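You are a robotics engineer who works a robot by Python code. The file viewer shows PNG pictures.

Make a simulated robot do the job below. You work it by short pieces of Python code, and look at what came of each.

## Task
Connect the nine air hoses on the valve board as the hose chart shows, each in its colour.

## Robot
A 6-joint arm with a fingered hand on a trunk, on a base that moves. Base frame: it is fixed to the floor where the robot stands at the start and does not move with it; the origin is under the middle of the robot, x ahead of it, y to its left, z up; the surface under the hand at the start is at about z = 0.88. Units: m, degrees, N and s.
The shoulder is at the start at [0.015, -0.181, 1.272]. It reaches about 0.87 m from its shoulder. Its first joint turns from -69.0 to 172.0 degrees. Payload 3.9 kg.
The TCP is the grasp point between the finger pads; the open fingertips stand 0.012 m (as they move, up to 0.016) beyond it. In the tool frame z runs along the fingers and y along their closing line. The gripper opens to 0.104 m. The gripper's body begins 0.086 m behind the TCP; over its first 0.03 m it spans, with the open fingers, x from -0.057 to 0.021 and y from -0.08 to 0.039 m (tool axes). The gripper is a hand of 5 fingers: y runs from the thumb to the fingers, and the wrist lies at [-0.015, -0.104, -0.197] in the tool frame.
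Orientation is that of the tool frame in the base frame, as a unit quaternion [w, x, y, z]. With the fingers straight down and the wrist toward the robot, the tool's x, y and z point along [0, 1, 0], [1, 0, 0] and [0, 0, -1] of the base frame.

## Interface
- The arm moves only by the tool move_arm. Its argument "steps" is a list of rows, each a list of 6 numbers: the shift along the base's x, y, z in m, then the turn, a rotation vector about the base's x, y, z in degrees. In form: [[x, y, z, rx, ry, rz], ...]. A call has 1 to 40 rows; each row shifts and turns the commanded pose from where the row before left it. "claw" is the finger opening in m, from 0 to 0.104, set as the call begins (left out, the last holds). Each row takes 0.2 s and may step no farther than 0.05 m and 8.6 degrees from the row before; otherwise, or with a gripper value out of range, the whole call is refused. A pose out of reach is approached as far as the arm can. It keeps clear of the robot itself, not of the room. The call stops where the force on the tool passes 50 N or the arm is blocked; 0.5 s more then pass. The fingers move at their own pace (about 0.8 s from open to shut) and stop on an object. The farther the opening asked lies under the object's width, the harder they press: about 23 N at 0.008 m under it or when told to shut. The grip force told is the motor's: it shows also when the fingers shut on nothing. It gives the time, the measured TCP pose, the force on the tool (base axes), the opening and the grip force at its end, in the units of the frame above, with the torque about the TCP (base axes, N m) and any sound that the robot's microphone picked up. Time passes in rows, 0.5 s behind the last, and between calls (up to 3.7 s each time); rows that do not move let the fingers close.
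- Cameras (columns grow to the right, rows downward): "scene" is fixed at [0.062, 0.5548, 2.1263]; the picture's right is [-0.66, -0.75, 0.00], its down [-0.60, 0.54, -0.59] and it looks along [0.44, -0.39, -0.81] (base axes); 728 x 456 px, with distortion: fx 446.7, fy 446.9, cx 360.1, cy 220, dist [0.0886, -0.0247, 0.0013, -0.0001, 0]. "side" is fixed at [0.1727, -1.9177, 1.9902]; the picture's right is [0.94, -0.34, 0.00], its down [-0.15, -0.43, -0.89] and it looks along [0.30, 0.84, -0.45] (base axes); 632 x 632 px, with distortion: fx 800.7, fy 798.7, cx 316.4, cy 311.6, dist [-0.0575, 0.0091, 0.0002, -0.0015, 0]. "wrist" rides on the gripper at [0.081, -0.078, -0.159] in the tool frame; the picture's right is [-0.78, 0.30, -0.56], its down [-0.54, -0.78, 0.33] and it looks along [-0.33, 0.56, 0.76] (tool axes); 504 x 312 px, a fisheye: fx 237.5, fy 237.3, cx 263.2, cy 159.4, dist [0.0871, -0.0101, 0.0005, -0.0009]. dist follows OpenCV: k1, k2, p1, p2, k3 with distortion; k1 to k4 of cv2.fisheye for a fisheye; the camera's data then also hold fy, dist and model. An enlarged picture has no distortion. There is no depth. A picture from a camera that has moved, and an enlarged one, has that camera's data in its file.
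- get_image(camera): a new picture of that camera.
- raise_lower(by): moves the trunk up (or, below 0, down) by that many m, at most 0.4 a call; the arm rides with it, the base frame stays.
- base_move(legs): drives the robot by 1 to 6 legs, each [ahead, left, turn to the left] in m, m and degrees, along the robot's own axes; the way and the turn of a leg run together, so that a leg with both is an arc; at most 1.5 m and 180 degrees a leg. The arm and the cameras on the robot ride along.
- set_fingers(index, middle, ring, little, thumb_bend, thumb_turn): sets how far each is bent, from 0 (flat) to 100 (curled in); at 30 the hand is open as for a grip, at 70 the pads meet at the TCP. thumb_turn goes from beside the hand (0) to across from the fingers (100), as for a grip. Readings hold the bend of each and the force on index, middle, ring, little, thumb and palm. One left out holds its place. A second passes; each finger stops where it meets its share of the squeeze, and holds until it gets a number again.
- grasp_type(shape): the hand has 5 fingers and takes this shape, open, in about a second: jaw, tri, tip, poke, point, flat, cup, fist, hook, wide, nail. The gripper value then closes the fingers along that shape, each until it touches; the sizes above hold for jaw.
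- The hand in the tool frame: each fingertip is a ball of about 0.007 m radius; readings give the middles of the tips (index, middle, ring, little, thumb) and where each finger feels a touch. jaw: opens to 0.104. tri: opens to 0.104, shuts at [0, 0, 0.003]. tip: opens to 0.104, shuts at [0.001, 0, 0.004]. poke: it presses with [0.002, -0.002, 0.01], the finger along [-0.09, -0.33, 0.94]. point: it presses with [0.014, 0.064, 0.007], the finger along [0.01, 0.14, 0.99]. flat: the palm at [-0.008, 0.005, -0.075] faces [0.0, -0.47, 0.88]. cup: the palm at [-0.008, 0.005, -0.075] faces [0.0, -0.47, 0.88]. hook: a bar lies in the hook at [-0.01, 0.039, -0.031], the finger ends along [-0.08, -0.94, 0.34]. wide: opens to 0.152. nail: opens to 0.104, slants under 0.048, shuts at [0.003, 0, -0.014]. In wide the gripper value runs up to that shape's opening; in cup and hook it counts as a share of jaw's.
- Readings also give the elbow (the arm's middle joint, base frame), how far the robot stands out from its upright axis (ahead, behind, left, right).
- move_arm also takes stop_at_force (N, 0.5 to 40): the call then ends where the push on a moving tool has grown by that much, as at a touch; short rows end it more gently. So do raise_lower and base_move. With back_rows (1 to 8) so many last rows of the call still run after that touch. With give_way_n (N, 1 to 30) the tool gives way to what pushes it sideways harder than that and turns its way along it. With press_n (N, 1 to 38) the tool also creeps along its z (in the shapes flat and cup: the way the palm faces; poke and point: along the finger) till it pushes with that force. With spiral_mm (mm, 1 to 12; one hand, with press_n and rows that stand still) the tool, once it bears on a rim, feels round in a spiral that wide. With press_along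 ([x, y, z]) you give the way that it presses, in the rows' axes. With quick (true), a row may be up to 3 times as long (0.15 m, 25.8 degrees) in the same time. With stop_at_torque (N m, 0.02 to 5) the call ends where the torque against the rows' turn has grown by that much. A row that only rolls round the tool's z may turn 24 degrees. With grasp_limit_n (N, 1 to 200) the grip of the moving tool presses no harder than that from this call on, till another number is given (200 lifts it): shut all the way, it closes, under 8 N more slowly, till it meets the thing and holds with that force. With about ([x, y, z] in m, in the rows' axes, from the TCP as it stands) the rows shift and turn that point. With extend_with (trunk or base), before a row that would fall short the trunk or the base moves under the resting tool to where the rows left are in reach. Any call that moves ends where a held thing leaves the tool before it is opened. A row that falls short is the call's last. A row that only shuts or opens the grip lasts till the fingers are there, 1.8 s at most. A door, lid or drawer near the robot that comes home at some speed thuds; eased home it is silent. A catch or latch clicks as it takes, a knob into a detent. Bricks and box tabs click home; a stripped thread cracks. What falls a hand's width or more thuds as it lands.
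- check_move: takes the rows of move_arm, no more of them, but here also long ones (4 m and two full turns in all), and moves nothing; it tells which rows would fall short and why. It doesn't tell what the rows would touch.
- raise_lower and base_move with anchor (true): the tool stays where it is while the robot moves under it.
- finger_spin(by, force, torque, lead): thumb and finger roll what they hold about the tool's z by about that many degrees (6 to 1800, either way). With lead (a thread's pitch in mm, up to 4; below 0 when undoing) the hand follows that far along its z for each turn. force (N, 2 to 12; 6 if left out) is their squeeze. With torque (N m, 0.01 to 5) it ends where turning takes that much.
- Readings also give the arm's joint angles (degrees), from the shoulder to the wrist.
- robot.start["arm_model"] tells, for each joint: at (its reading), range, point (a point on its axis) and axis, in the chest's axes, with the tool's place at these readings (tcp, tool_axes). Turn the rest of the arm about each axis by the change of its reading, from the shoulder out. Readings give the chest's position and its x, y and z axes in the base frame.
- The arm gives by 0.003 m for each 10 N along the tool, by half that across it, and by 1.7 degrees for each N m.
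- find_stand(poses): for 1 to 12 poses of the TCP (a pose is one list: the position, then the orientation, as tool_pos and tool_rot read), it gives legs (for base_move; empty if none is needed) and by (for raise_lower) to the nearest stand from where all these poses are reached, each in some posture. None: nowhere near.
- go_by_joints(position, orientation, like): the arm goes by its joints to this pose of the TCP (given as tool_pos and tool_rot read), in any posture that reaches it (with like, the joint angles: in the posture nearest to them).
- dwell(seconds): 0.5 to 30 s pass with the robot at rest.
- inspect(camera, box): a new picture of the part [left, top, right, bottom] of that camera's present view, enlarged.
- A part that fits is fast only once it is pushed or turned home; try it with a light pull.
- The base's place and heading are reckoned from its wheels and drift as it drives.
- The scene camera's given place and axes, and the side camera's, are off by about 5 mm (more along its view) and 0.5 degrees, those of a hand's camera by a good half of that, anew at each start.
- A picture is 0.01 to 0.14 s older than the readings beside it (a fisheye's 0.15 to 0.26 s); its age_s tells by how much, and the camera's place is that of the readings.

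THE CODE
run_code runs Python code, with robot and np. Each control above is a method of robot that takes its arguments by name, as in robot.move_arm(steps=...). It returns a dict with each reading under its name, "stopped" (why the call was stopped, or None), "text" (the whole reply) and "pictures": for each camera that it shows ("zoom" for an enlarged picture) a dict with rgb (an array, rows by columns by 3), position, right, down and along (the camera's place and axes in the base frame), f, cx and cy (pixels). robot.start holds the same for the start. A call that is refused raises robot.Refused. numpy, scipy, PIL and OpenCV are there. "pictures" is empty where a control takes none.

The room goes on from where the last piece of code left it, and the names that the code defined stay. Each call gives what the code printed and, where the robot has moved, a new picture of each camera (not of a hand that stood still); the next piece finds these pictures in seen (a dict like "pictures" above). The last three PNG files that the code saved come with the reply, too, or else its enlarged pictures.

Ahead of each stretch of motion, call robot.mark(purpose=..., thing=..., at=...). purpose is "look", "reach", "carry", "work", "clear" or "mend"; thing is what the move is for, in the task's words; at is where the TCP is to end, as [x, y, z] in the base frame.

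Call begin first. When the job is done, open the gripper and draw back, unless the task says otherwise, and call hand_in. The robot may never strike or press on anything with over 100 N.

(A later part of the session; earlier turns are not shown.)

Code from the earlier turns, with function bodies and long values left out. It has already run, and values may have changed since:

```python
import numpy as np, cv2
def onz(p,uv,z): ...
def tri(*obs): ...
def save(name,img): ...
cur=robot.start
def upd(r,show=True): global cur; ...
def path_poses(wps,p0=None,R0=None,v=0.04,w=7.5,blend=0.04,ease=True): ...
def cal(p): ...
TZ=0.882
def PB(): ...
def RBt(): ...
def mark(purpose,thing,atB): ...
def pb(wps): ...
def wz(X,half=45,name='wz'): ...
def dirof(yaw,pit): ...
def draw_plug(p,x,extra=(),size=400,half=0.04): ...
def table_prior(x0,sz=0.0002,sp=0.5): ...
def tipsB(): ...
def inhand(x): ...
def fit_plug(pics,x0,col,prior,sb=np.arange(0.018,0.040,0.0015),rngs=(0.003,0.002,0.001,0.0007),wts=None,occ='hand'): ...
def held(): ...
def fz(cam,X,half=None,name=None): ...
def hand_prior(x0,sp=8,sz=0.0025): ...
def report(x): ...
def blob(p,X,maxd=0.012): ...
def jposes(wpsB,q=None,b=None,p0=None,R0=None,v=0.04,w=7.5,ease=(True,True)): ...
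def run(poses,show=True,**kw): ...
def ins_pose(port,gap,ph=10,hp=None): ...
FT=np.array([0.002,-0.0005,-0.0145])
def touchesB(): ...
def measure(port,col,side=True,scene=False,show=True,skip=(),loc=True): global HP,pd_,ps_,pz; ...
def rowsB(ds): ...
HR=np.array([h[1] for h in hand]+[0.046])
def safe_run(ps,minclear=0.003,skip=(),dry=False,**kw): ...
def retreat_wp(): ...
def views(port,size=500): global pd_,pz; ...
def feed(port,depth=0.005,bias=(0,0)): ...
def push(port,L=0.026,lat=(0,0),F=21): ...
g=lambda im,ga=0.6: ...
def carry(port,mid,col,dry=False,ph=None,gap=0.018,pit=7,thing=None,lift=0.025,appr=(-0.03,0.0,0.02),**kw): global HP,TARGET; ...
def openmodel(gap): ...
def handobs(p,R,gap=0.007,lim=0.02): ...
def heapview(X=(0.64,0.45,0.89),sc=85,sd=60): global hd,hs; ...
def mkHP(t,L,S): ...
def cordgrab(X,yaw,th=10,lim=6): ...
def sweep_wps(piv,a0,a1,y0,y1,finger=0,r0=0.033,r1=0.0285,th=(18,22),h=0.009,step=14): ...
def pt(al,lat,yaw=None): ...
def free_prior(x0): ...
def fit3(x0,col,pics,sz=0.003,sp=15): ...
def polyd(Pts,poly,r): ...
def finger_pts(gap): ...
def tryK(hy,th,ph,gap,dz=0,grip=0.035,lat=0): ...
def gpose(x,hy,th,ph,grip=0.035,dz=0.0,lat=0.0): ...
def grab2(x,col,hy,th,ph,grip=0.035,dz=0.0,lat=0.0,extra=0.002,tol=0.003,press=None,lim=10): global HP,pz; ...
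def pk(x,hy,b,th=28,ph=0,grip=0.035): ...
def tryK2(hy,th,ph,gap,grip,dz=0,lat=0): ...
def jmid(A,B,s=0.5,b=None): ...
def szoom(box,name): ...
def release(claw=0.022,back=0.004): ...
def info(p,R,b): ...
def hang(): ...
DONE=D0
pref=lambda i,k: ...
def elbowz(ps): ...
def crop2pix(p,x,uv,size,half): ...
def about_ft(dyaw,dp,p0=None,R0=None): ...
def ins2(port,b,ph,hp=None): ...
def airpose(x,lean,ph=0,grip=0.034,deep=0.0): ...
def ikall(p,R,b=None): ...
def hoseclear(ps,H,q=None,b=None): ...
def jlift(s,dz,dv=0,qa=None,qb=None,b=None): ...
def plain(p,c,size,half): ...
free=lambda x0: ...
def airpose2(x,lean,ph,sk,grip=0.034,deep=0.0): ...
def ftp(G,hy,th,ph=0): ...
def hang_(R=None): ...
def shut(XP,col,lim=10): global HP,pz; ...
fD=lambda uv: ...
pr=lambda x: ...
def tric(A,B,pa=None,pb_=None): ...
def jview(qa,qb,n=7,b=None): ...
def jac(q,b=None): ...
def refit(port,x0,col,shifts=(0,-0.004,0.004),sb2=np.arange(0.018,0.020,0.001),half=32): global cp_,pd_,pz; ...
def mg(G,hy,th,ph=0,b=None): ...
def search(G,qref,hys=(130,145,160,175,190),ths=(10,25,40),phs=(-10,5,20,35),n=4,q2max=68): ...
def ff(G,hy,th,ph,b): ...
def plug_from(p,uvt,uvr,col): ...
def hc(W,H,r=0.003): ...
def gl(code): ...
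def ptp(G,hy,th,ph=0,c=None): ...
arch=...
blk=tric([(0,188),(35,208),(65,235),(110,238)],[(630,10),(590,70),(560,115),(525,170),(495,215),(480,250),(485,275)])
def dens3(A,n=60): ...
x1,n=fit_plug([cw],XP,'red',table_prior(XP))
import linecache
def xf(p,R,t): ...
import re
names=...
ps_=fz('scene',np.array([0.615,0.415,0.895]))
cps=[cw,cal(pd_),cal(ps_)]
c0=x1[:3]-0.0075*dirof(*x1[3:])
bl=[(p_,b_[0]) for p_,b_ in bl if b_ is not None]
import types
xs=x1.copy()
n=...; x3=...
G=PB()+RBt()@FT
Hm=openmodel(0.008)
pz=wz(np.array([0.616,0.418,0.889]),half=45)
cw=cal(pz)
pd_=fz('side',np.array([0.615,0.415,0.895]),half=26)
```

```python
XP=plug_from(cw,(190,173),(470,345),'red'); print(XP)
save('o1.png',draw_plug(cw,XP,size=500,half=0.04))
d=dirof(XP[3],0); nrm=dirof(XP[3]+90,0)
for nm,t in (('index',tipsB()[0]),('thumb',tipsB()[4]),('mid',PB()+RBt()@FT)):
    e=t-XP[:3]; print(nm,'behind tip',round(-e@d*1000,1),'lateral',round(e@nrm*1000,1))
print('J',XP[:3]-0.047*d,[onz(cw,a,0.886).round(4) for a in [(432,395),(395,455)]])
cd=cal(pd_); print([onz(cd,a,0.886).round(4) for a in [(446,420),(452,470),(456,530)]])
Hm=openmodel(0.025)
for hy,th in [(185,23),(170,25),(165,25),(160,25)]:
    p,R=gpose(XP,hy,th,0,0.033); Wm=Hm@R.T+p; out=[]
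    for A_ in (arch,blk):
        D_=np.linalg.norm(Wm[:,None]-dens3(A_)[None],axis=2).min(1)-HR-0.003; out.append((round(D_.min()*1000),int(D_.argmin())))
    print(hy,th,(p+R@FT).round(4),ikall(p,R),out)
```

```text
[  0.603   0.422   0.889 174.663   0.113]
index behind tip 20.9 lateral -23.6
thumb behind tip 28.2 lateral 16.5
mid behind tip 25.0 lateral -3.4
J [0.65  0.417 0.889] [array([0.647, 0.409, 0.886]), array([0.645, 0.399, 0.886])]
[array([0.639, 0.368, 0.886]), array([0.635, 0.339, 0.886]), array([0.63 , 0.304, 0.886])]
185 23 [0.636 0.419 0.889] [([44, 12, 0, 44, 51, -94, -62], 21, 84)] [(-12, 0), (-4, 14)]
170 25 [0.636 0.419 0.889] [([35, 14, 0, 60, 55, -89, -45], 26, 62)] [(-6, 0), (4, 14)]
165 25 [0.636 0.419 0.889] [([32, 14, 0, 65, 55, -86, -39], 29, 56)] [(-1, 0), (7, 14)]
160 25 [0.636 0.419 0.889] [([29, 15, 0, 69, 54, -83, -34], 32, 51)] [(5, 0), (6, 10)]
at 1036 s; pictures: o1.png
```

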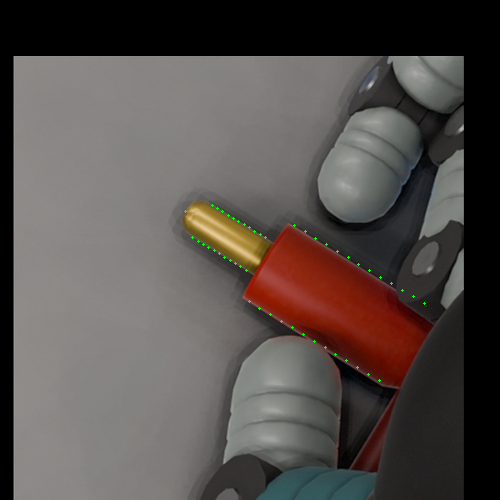

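```python
p,R=gpose(XP,170,24,0,0.0335)
a=path_poses(pb([(PB()+[0,0,0.003],RBt()),(p+[0,0,0.004],R)]),v=0.006,w=4,ease=False,blend=0.002)
run(a+a[-1:],stop_at_force=4)
pz=wz(np.array([0.620,0.420,0.889]),half=45); cw=cal(pz); save('a.png',g(pz['rgb'],0.7))
x1,n=fit_plug([cw],XP,'red',table_prior(XP)); print(x1,n); save('o1.png',draw_plug(cw,x1,size=500,half=0.04))
d=dirof(x1[3],0); nrm=dirof(x1[3]+90,0)
for nm,t in (('index',tipsB()[0]),('thumb',tipsB()[4]),('mid',PB()+RBt()@FT)):
    e=t-x1[:3]; print(nm,'behind tip',round(-e@d*1000,1),'lateral',round(e@nrm*1000,1),t.round(4))
```

```text
t 1037.6 p [0.6595, 0.3608, 0.8764] F [0.2, 0.1, -0.2] T [-0.02, -0.02, 0.01] gap 0.0262 grip 0.0 q [33.8, 13.2, 0.0, 61.2, 53.2, -88.7, -44.1] | stop: None ["joints allow a turn about the tool's z of: [150.0, -20.0]"]
[  0.599   0.427   0.889 162.464   0.222] [28]
index behind tip 35.1 lateral -23.9 [0.639 0.439 0.892]
thumb behind tip 40.8 lateral 16.6 [0.632 0.399 0.893]
mid behind tip 38.2 lateral -3.5 [0.636 0.419 0.893]
at 1038 s; pictures: scene, wrist, side, a.png, o1.png
```

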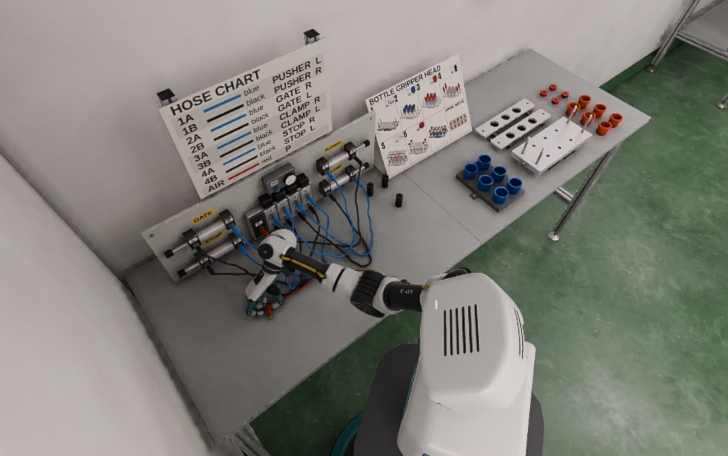

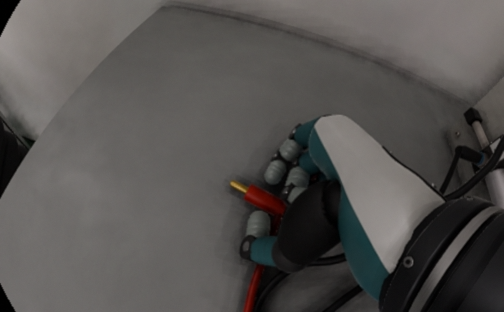

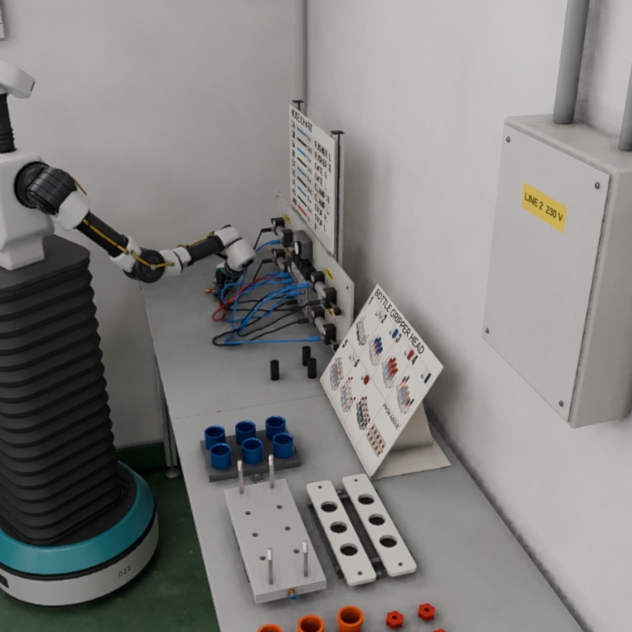

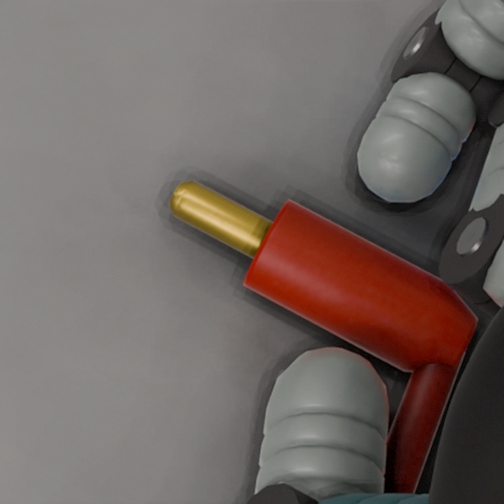

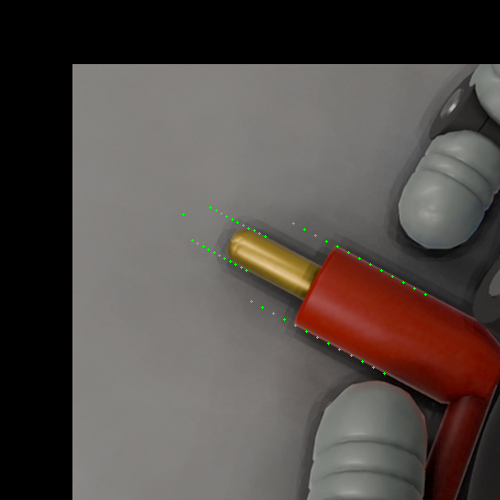

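```python
XP=plug_from(cw,(172,192),(468,340),'red'); print(XP)
d=dirof(XP[3],0); nrm=dirof(XP[3]+90,0)
for nm,t in (('index',tipsB()[0]),('thumb',tipsB()[4]),('mid',PB()+RBt()@FT)):
    e=t-XP[:3]; print(nm,'behind tip',round(-e@d*1000,1),'lateral',round(e@nrm*1000,1),t.round(4))
p,R=gpose(XP,166,24,0,0.031,lat=-0.001)
run(path_poses(pb([(p+[0,0,0.002],R),(p-[0,0,0.003],R)]),v=0.004,w=3,ease=False,blend=0.001),stop_at_force=3)
upd(robot.move_arm(steps=[[0]*6]*6,claw=0.0,grasp_limit_n=10,press_n=3.0,press_along=[0,0,-1]))
print('  closed',touchesB(),cur['finger forces'],tipsB()[[0,4]].round(4))
pz=wz(np.array([0.620,0.420,0.889]),half=45); cw=cal(pz); save('a.png',g(pz['rgb'],0.7))
pd_=fz('side',np.array([0.615,0.415,0.895]),half=26); save('b.png',g(pd_['rgb'],0.7))
```

```text
[  0.607   0.424   0.889 162.769   0.165]
index behind tip 26.7 lateral -23.8 [0.639 0.439 0.892]
thumb behind tip 32.1 lateral 16.7 [0.632 0.399 0.893]
mid behind tip 29.6 lateral -3.4 [0.636 0.419 0.893]
t 1038.8 p [0.6616, 0.3567, 0.874] F [0.2, -0.1, 1.5] T [-0.03, 0.01, -0.03] gap 0.025 grip 0.0 q [31.5, 13.9, 0.0, 64.1, 53.9, -86.3, -40.0] | stop: stopped in row 3: the force on the tool changed by as much as was asked; the commanded pose now lies on the row's line, as far along as the tool got ['touch: [-, -, -, -, [-0.002, -0.0224, -0.0066]]', "joints allow a turn about the tool's z of: [150.0, -20.0]", "stopped in row 3: the force on the tool changed by as much as was asked; the commanded pose now lies on the row's line, as far along as the tool got"]
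t 1041.6 p [0.6616, 0.3572, 0.8736] F [-0.5, 0.1, 3.9] T [-0.05, -0.04, 0.02] gap 0.0076 grip 10.5 q [31.5, 13.9, 0.0, 63.9, 54.0, -86.2, -40.2] | stop: None ['mean force: [0.07, -0.08, 3.32]', 'touch: [[0.0015, 0.0054, -0.0128], -, -, -, [0.0036, -0.0088, -0.0123]]', "joints allow a turn about the tool's z of: [140.0, -20.0]"]
  closed [array([0.64 , 0.421, 0.888]), None, None, None, array([0.634, 0.407, 0.889])] [10.8, 0.0, 0.0, 0.1, 12.0, 0.1] [[0.639 0.424 0.891]
 [0.635 0.404 0.891]]
at 1042 s; pictures: scene, wrist, side, a.png, b.png
```

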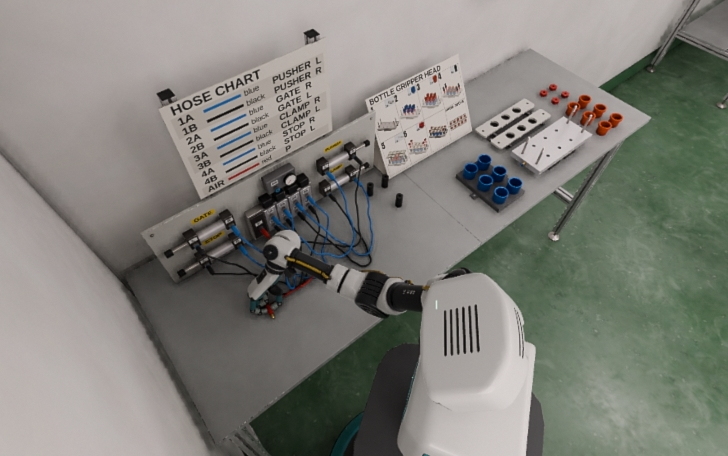

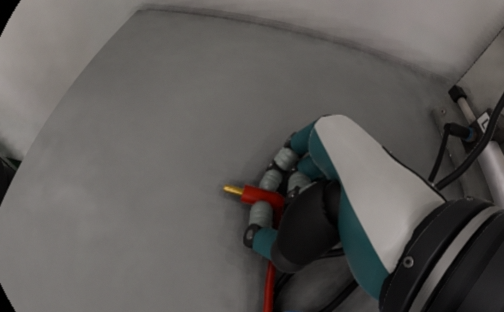

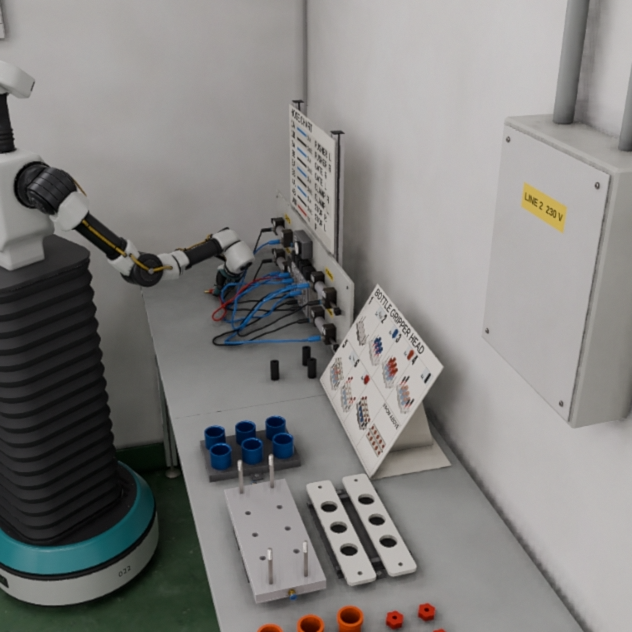

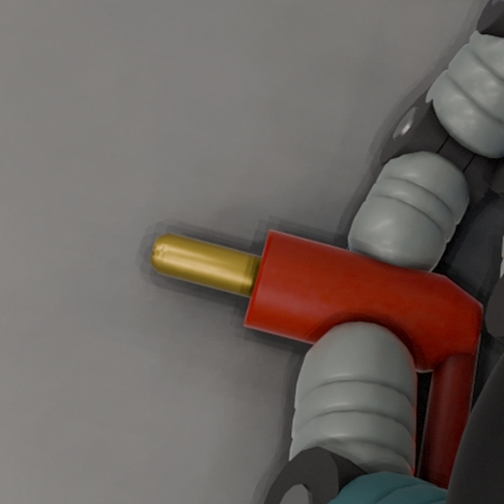

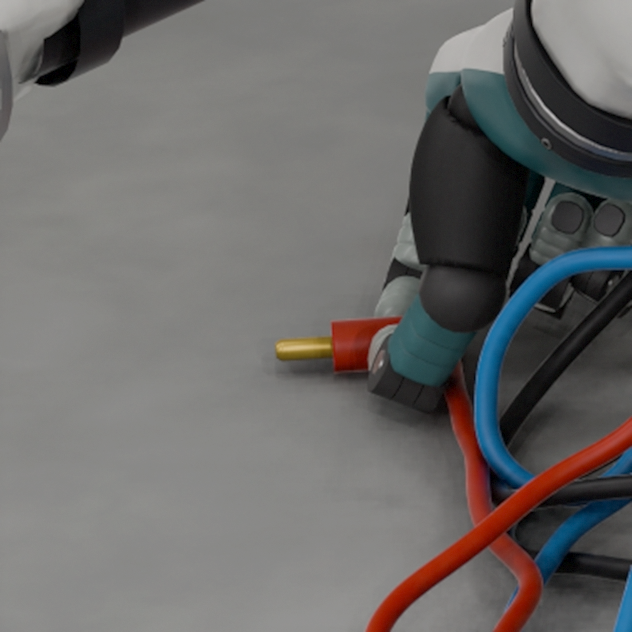

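```python
XP=plug_from(cw,(151,254),(480,325),'red'); print(XP); report(XP); HP=inhand(XP)
TARGET='AIR'
for G_,hy,ph_ in [((0.60,0.40,0.95),155,0),((0.595,0.36,1.02),118,-2),((0.63,0.31,1.07),75,-6),((0.70,0.26,1.11),32,-10),((0.76,0.225,1.11),8,-12)]:
    print(G_,hy,ikall(*ftp(G_,hy,24,ph_)))
mid=[ftp((0.607,0.405,0.945),158,24,0),ftp((0.595,0.365,1.015),120,24,-2),ftp((0.625,0.315,1.065),80,24,-6)]
mark('carry','red hose end to port AIR',ins_pose('AIR',0.018,-12)[0])
a=path_poses(pb([(PB()+[-0.003,0,0.016],RBt())]),v=0.008,ease=False)
b=jposes(mid,p0=a[-1][0],R0=a[-1][1],v=0.025)
print(safe_run(a+b,skip=('table',)))
print(touchesB(),cur['finger forces'])
heapview((0.68,0.27,0.98),sc=85,sd=70)
pz=wz(PB()+RBt()@FT,half=60); save('c.png',g(pz['rgb'],0.7))
```

```text
[  0.604   0.415   0.889 171.806   0.068]
in hand: tip [ 0.032 -0.009  0.   ] lean 24.2 skew -5.7 grip@33.1 mm, axis beyond contacts -0.6 mm, lateral -3.6
(0.6, 0.4, 0.95) 155 [([18, 19, 0, 96, 55, -87, -16], 28, 55)]
(0.595, 0.36, 1.02) 118 [([2, 24, 0, 123, 34, -77, 29], 21, 73)]
(0.63, 0.31, 1.07) 75 [([5, 10, 0, 127, -9, -87, 55], 17, 10)]
(0.7, 0.26, 1.11) 32 [([23, 5, 0, 105, -42, -98, 79], 17, -2)]
(0.76, 0.225, 1.11) 8 [([37, 9, 0, 79, -48, -104, 99], 11, 51)]
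  sim 17 rows ok True margin 16 maxstep 11 q [  4.  12.   0. 128.  -4. -85.  53.] {}
    (0.63,0.42,0.89) (0.61,0.41,0.92) (0.58,0.39,0.96) (0.59,0.37,1.00) (0.62,0.35,1.04) (0.63,0.32,1.05)
t 1046.2 p [0.6459, 0.2594, 1.0469] F [-0.2, -0.3, -0.6] T [0.02, -0.02, 0.02] gap 0.0072 grip 10.1 q [3.8, 9.7, 0.0, 127.5, -5.6, -85.4, 51.5] | stop: None ['touch: [[0.0033, 0.0048, -0.013], -, -, -, [0.0036, -0.0079, -0.0138]]', "joints allow a turn about the tool's z of: [50.0, -160.0]"]
True
[array([0.63 , 0.315, 1.063]), None, None, None, array([0.618, 0.317, 1.062])] [9.1, 0.0, 0.0, 0.1, 9.1, 0.1]
at 1046 s; pictures: scene, wrist, side, a.png, b.png, c.png
```

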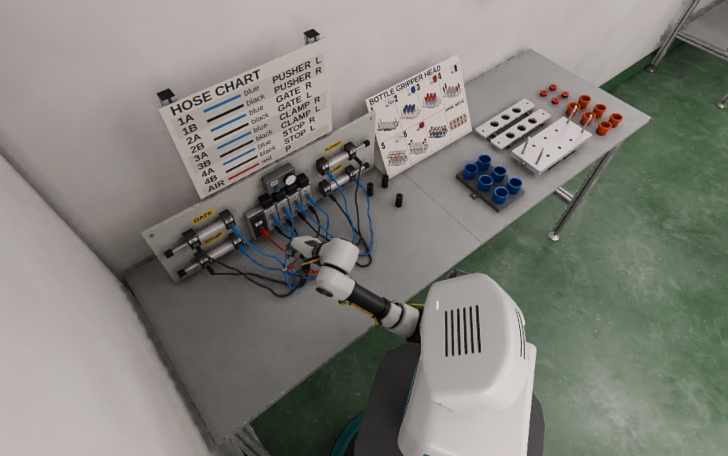

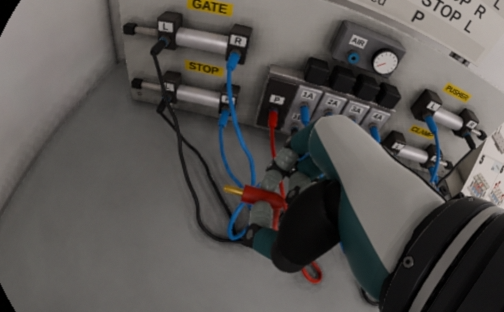

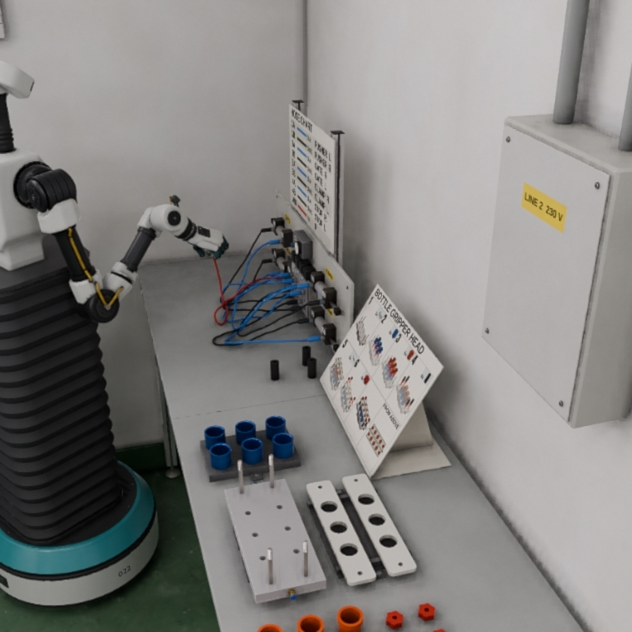

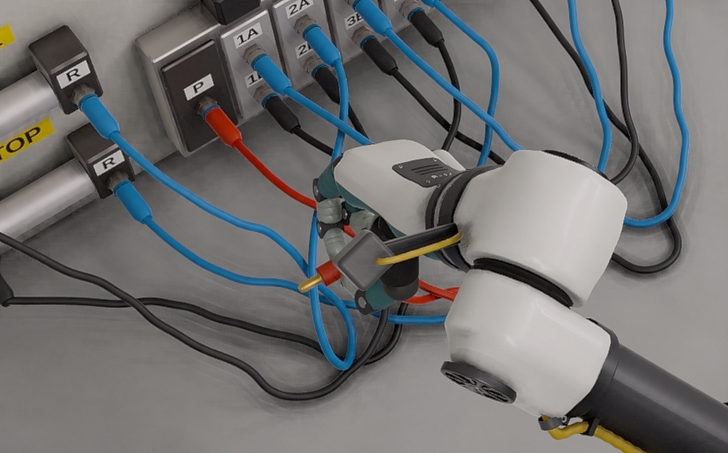

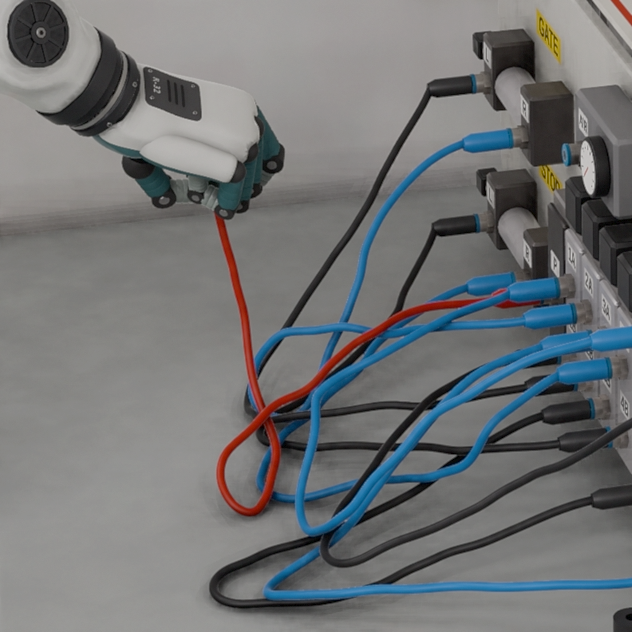

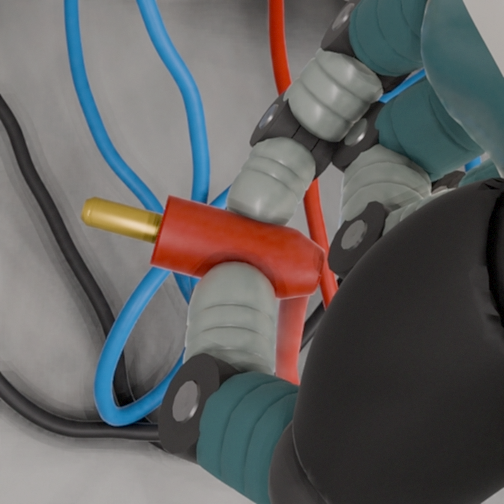

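```python
x0=held(); x1,n=fit_plug([cal(pz)],x0,'red',hand_prior(x0,3),rngs=(0.003,0.002,0.001)); report(x1); print(n)
HP=mkHP([0.0335,-0.007,0.003],23,-4)
for ph in (-15,-12,-8):
    p,R=ins_pose('AIR',-0.018,ph); p2,R2=ins_pose('AIR',0.05,ph); print(ph,ikall(p,R),ikall(p2,R2),handobs(p,R,lim=0.03),hang_(R))
mid2=[ftp((0.695,0.265,1.10),36,24,-10)]
carry('AIR',mid2,'red',pit=0,ph=-13,lift=0,gap=0.02,appr=(-0.03,0.004,0.002),dry=True)
```

```text
in hand: tip [ 0.025  0.001 -0.002] lean 25.1 skew 6.8 grip@24.2 mm, axis beyond contacts 1.7 mm, lateral -0.1
[7]
-15 [([53, 10, 0, 46, -51, -100, 115], 15, 110)] [([40, 8, 0, 69, -54, -109, 108], 6, 60)] {'chart': (21, 28), 'reg': (15, 18)} [ -4.1  24.1 -15. ]
-12 [([53, 11, 0, 48, -48, -101, 115], 14, 110)] [([40, 9, 0, 71, -51, -110, 108], 5, 62)] {'chart': (21, 28), 'reg': (15, 18)} [ -4.1  23.8 -12. ]
-8 [([52, 11, 0, 51, -44, -101, 115], 14, 111)] [([40, 9, 0, 73, -46, -111, 109], 4, 64)] {'chart': (21, 28), 'reg': (15, 18)} [-4.  23.6 -8. ]
final q [  53.   10.    0.   46.  -49. -100.  115.]
  sim 14 rows ok True margin 6 maxstep 10 q [  45.    9.    0.   61.  -50. -106.  111.] {'chart': (0.059, 13, 28), 'reg': (0.053, 13, 18)}
    (0.65,0.30,1.06) (0.68,0.28,1.08) (0.71,0.26,1.09) (0.73,0.23,1.09) (0.79,0.21,1.09)
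NOT RUN True {} every row is in reach
at 1046 s; pictures: scene, wrist, side
```

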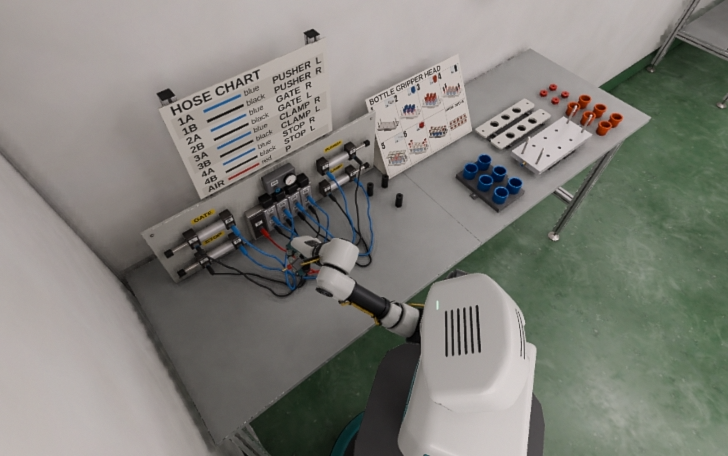

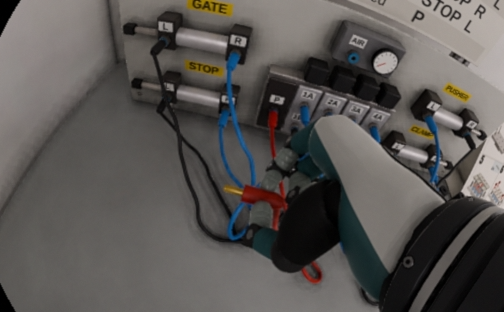

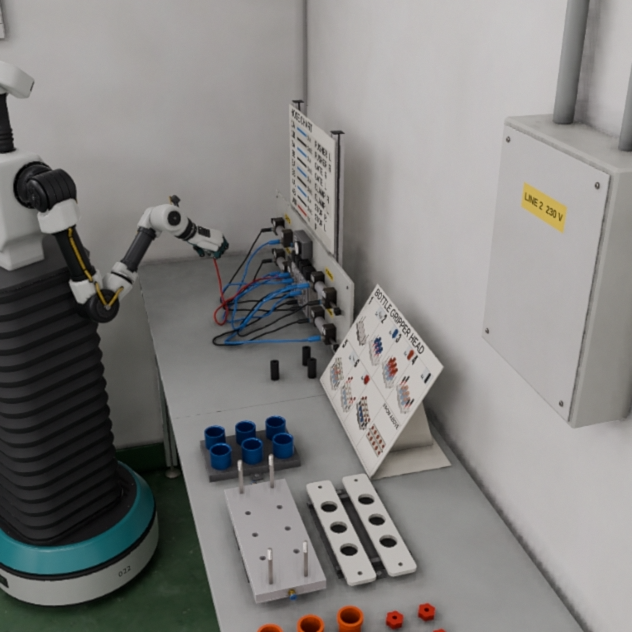

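```python
port='AIR'; col='red'; ph=-13
p,R=ins_pose(port,0.02,ph)
w=[ftp((0.69,0.268,1.095),40,24,-10),ftp((0.75,0.232,1.10),12,24,-12),(p,R)]
ps=jposes(w,v=0.03)
ok=safe_run(ps+ps[-1:],skip=('table',)); print(ok,touchesB(),cur['finger forces'])
if ok: x2=measure(port,col)
```

```text
sim 14 rows ok True margin 9 maxstep 10 q [  45.    9.    0.   61.  -50. -106.  111.] {'chart': (0.059, 12, 28), 'reg': (0.053, 13, 18)}
    (0.64,0.30,1.06) (0.68,0.28,1.08) (0.72,0.25,1.09) (0.77,0.22,1.09) (0.79,0.21,1.09)
t 1049.8 p [0.7982, 0.1436, 1.0886] F [-0.4, -0.1, -0.5] T [0.04, 0.0, -0.05] gap 0.0072 grip 10.4 q [45.4, 8.5, 0.0, 59.5, -51.2, -106.1, 111.3] | stop: None ['touch: [[0.0028, 0.0054, -0.0141], -, -, -, [0.0041, -0.0086, -0.0139]]', "joints allow a turn about the tool's z of: [30.0, -210.0]"]
True [array([0.785, 0.213, 1.106]), None, None, None, array([0.787, 0.227, 1.103])] [9.1, 0.1, 0.0, 0.1, 9.0, 0.0]
loc shift [0.7 0.  0. ] -0.0 [('AIR', np.float64(0.1)), ('AIR', np.float64(0.3))]
tri [-0.6  1.5  1.9] 0.1
in hand: tip [ 0.031 -0.005  0.001] lean 25.8 skew -5.0 grip@31.7 mm, axis beyond contacts 1.0 mm, lateral -0.4
tip-port mm [-21.3   0.3   1.6] yaw 0.4 pitch -3.0 [37, 31]
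at 1050 s; pictures: scene, wrist, side, o1.png
```

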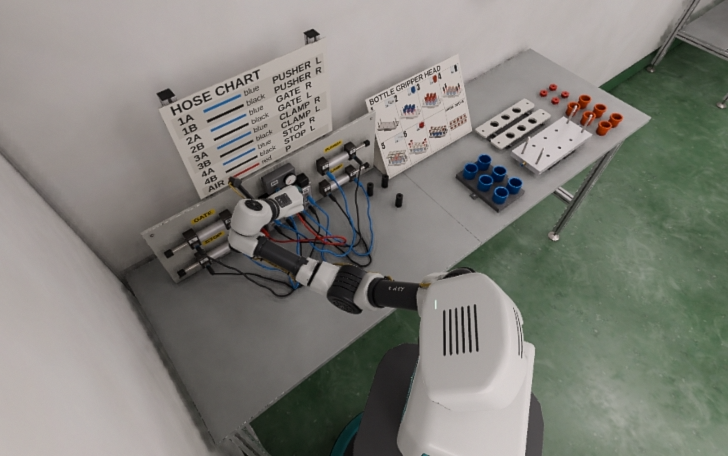

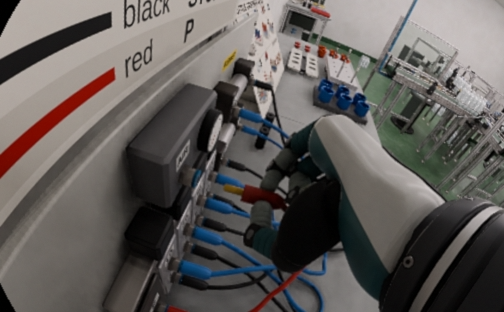

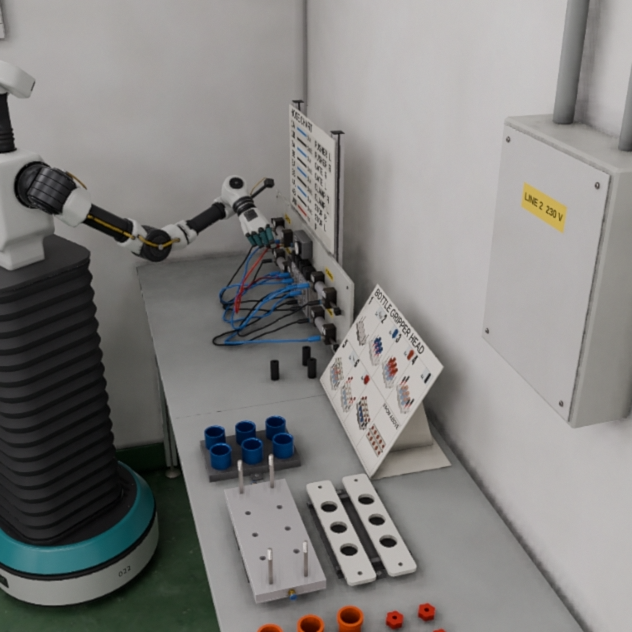

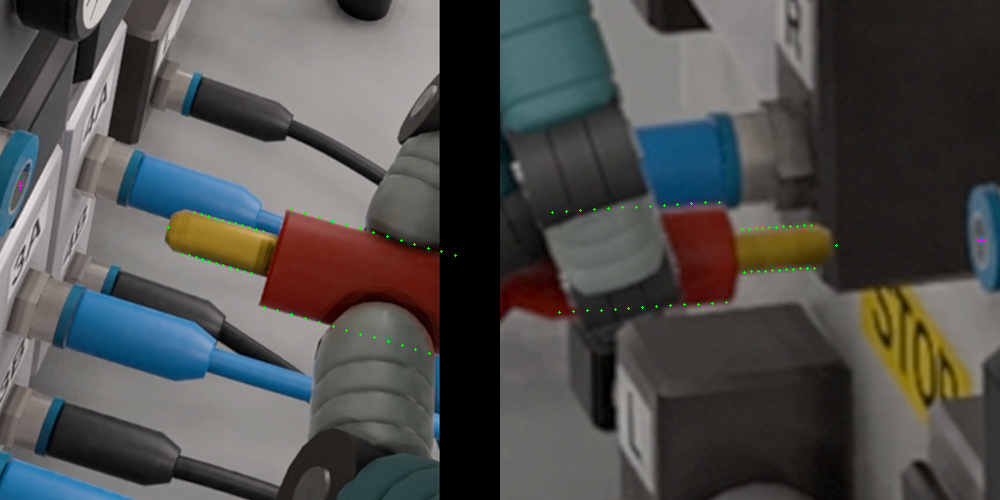

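```python
pf,Rf=ins_pose(port,-0.018,ph); print(ikall(pf,Rf),handobs(pf,Rf,lim=0.03))
mark('work','red hose end into port AIR',pf)
p_,R_=ins_pose(port,0.003,ph)
ps=path_poses(pb([(p_,R_)]),v=0.006,w=2.5,ease=False); run(ps+ps[-1:])
x6=refit(port,held(),col,sb2=np.arange(0.018,0.026,0.001))
```

```text
[([52, 10, 0, 47, -50, -99, 118], 16, 106)] {'chart': (25, 28), 'reg': (13, 18)}
t 1051.0 p [0.8166, 0.1402, 1.0861] F [0.1, 0.4, 0.1] T [0.0, -0.01, 0.0] gap 0.0072 grip 9.7 q [46.8, 9.0, 0.0, 55.2, -51.2, -102.5, 115.8] | stop: None ['touch: [[0.0034, 0.005, -0.014], -, -, -, [0.0038, -0.0087, -0.0141]]', "joints allow a turn about the tool's z of: [50.0, -230.0]"]
in hand: tip [ 0.031 -0.006 -0.   ] lean 23.6 skew -5.4 grip@30.7 mm, axis beyond contacts 2.0 mm, lateral -1.2
tip-port [-4.1 -0.4  0.6] [0.8 2. ] [37, 31] [9.0, 0.1, 0.0, 0.0, 9.0, 0.1]
at 1051 s; pictures: scene, wrist, side, o1.png
```

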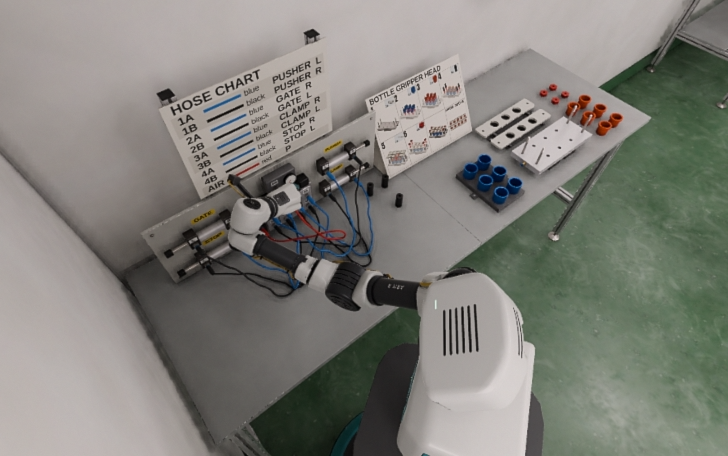

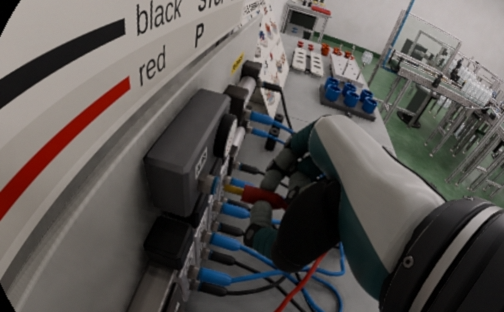

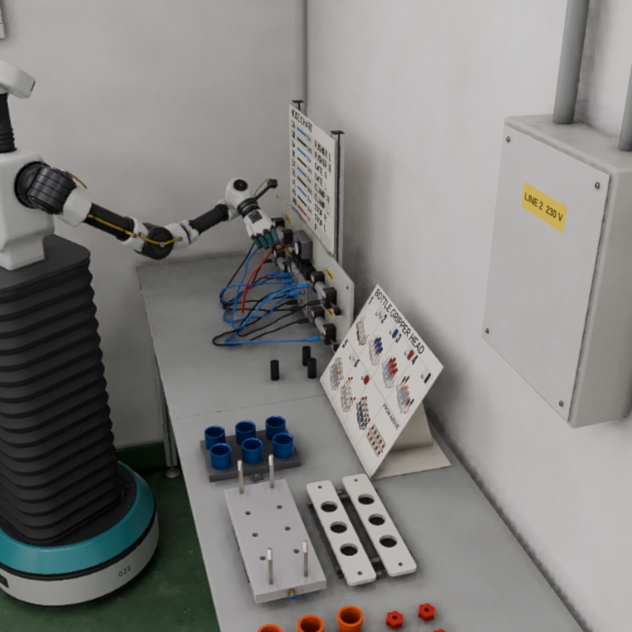

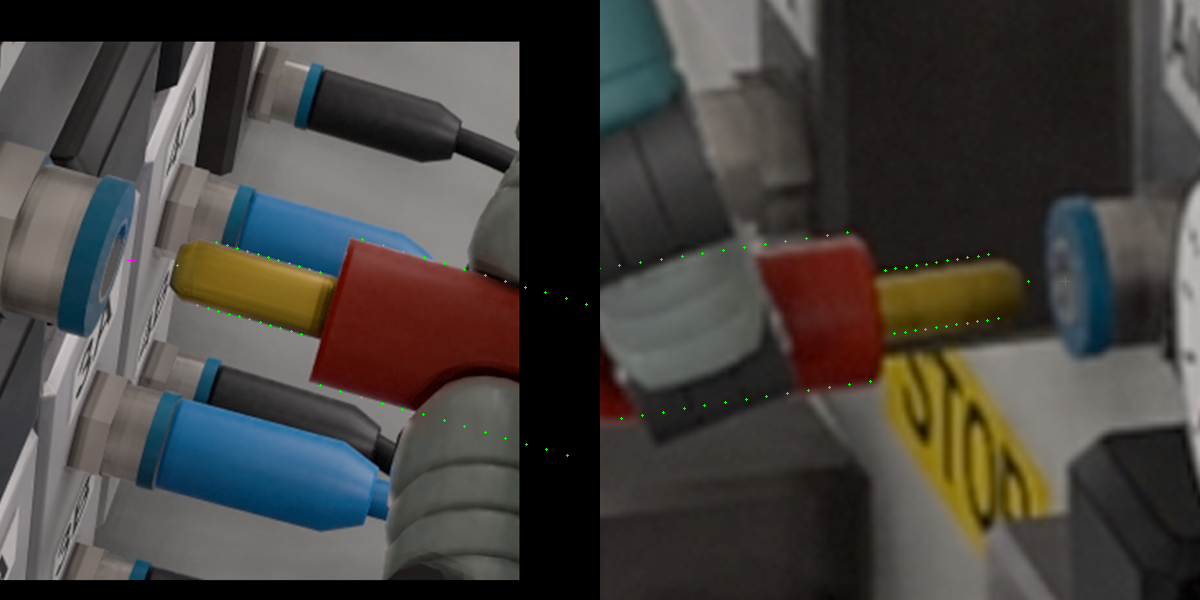

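```python
HP=inhand(x6); d=feed(port,depth=0.0065,bias=(-0.0002,0.0002)); views(port)
```

```text
t 1052.3 p [0.824, 0.1404, 1.0863] F [-1.8, 0.2, -0.6] T [-0.01, 0.02, 0.03] gap 0.0072 grip 9.8 q [48.5, 9.2, 0.0, 51.8, -51.0, -101.2, 116.9] | stop: None ['touch: [[0.0028, 0.0046, -0.0141], -, -, -, [0.0038, -0.0078, -0.0143]]', "joints allow a turn about the tool's z of: [50.0, -260.0]"]
  fed [3.3 0.4 0.8] F [-1.8  0.  -0.6] [9.3, 0.1, 0.0, 0.0, 9.7, 0.0]
at 1052 s; pictures: scene, wrist, side, o1.png
```

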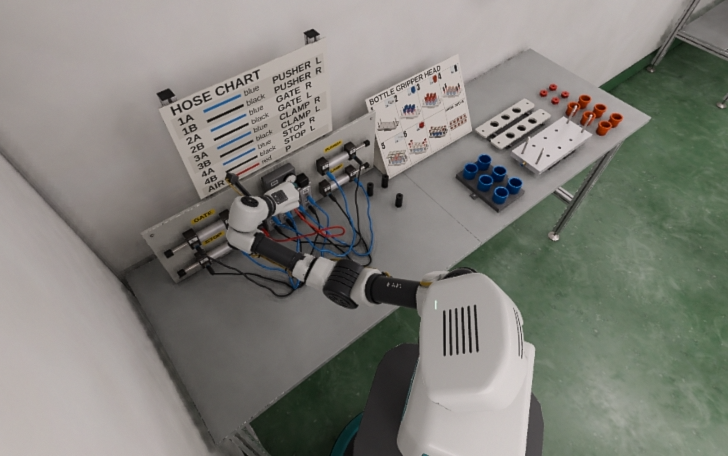

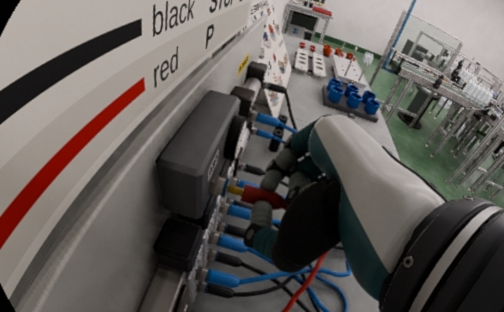

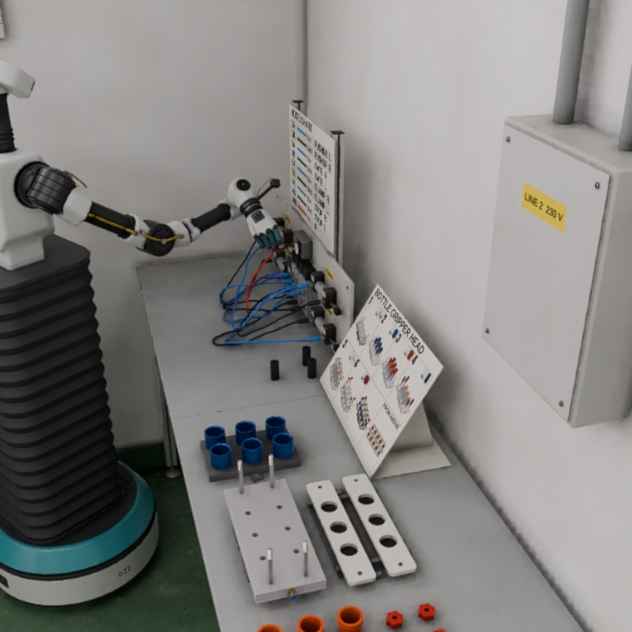

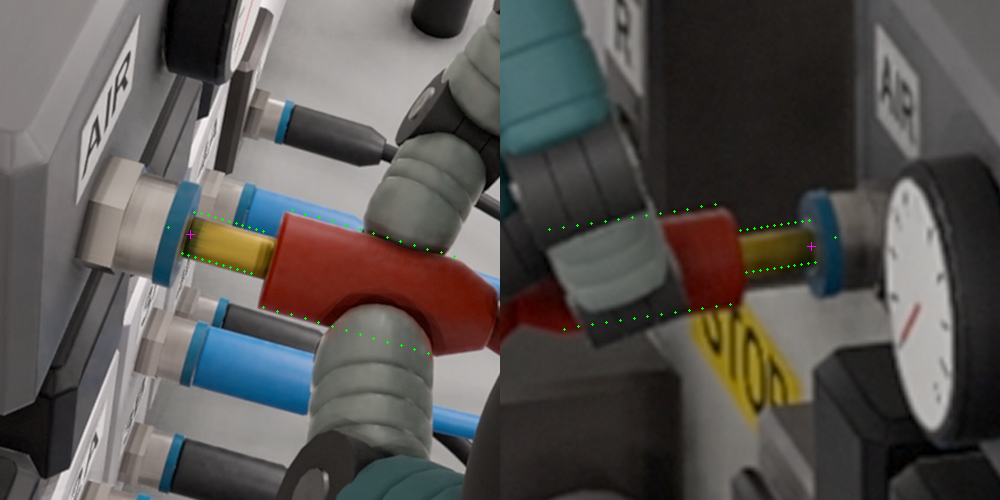

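```python
s=push(port,0.022,lat=(0,0),F=25); print(s); views(port)
```

```text
t 1054.4 p [0.8406, 0.1393, 1.0859] F [-16.8, 3.2, 0.4] T [-0.02, -0.2, -0.02] gap 0.007 grip 21.8 q [53.0, 9.6, 0.0, 42.7, -50.6, -97.8, 120.0] | stop: None ['touch: [[0.0057, 0.0054, -0.0124], -, -, -, [0.0012, -0.0072, -0.014]]', "joints allow a turn about the tool's z of: [30.0, -230.0]", 'heard: snap']
  pushed [16.6  0.3 -0.4] F [-17.    1.8   0.4] [21.2, 0.0, 0.1, 0.0, 21.7, 0.1]
True
at 1054 s; pictures: scene, wrist, side, o1.png
```

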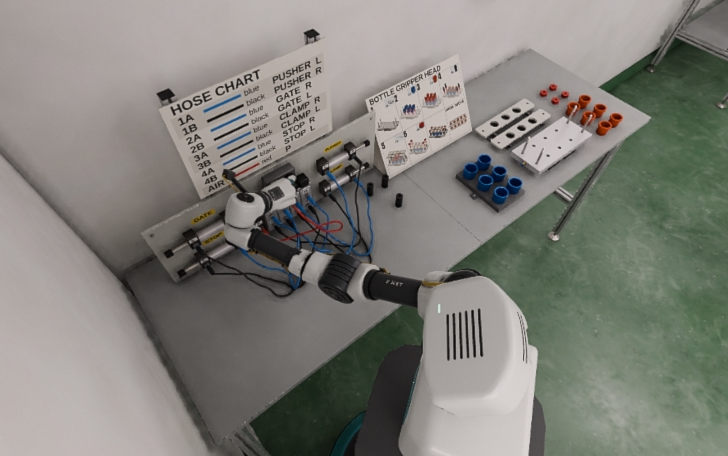

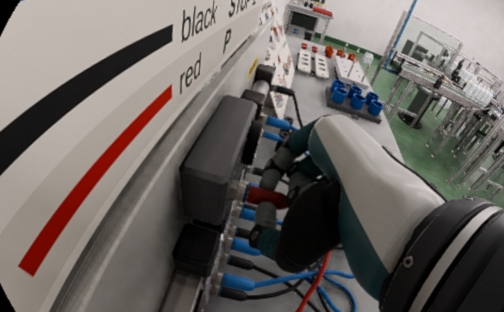

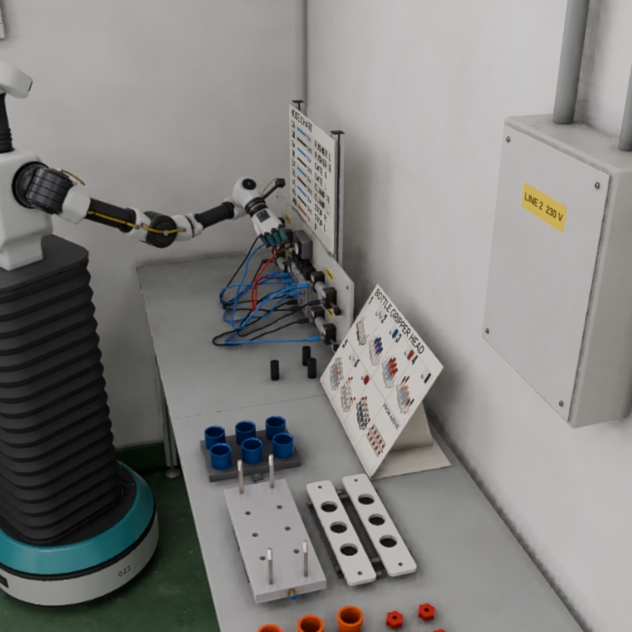

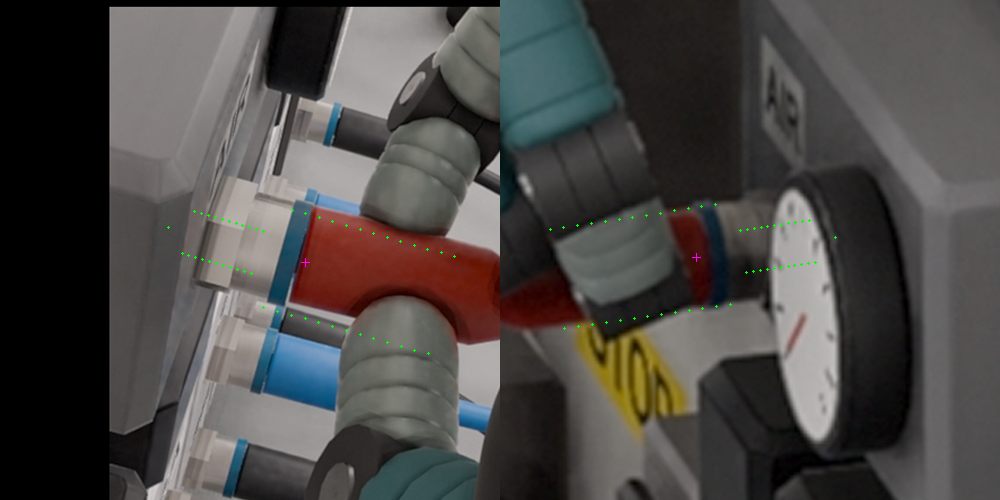

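```python
DONE.add(port); TARGET=None; release(0.02,back=0.007)
rw=retreat_wp(); print([ikall(*w_) for w_ in rw], hang_())
G=PB()+RBt()@FT; print(G)
for G_,hy,th,ph_ in [(G+[-0.01,0,0.018],-3,26,-13),(G+[-0.04,0.002,0.035],5,28,-14),(G+[-0.10,0.01,0.045],25,28,-14),(G+[-0.16,0.0,0.05],45,28,-12)]:
    print(G_.round(3),ikall(*ftp(G_,hy,th,ph_)))
heapview((0.72,0.2,1.02),sc=85,sd=60)
```

```text
t 1055.8 p [0.8384, 0.1395, 1.0863] F [0.0, 0.0, 0.6] T [0.0, 0.0, -0.01] gap 0.0212 grip 0.0 q [51.5, 9.5, 0.0, 46.3, -50.8, -99.1, 118.5] | stop: None ['touch: [-, [-0.0101, 0.0019, -0.0235], -, -, -]', "joints allow a turn about the tool's z of: [30.0, -240.0]"]
[[([51, 9, 0, 53, -51, -102, 115], 13, 101)], [([48, 8, 0, 63, -53, -107, 110], 8, 88)]] [ -5.1  26.8 -12.9]
[0.825 0.218 1.102]
[0.815 0.218 1.12 ] [([50, 10, 0, 54, -50, -101, 112], 14, 100)]
[0.785 0.22  1.137] [([41, 10, 0, 74, -51, -101, 101], 14, 68)]
[0.725 0.228 1.147] [([27, 10, 0, 103, -44, -99, 82], 16, 28)]
[0.665 0.218 1.152] [([13, 19, 0, 127, -23, -101, 74], 14, 53)]
at 1056 s; pictures: scene, wrist, side, a.png, b.png
```

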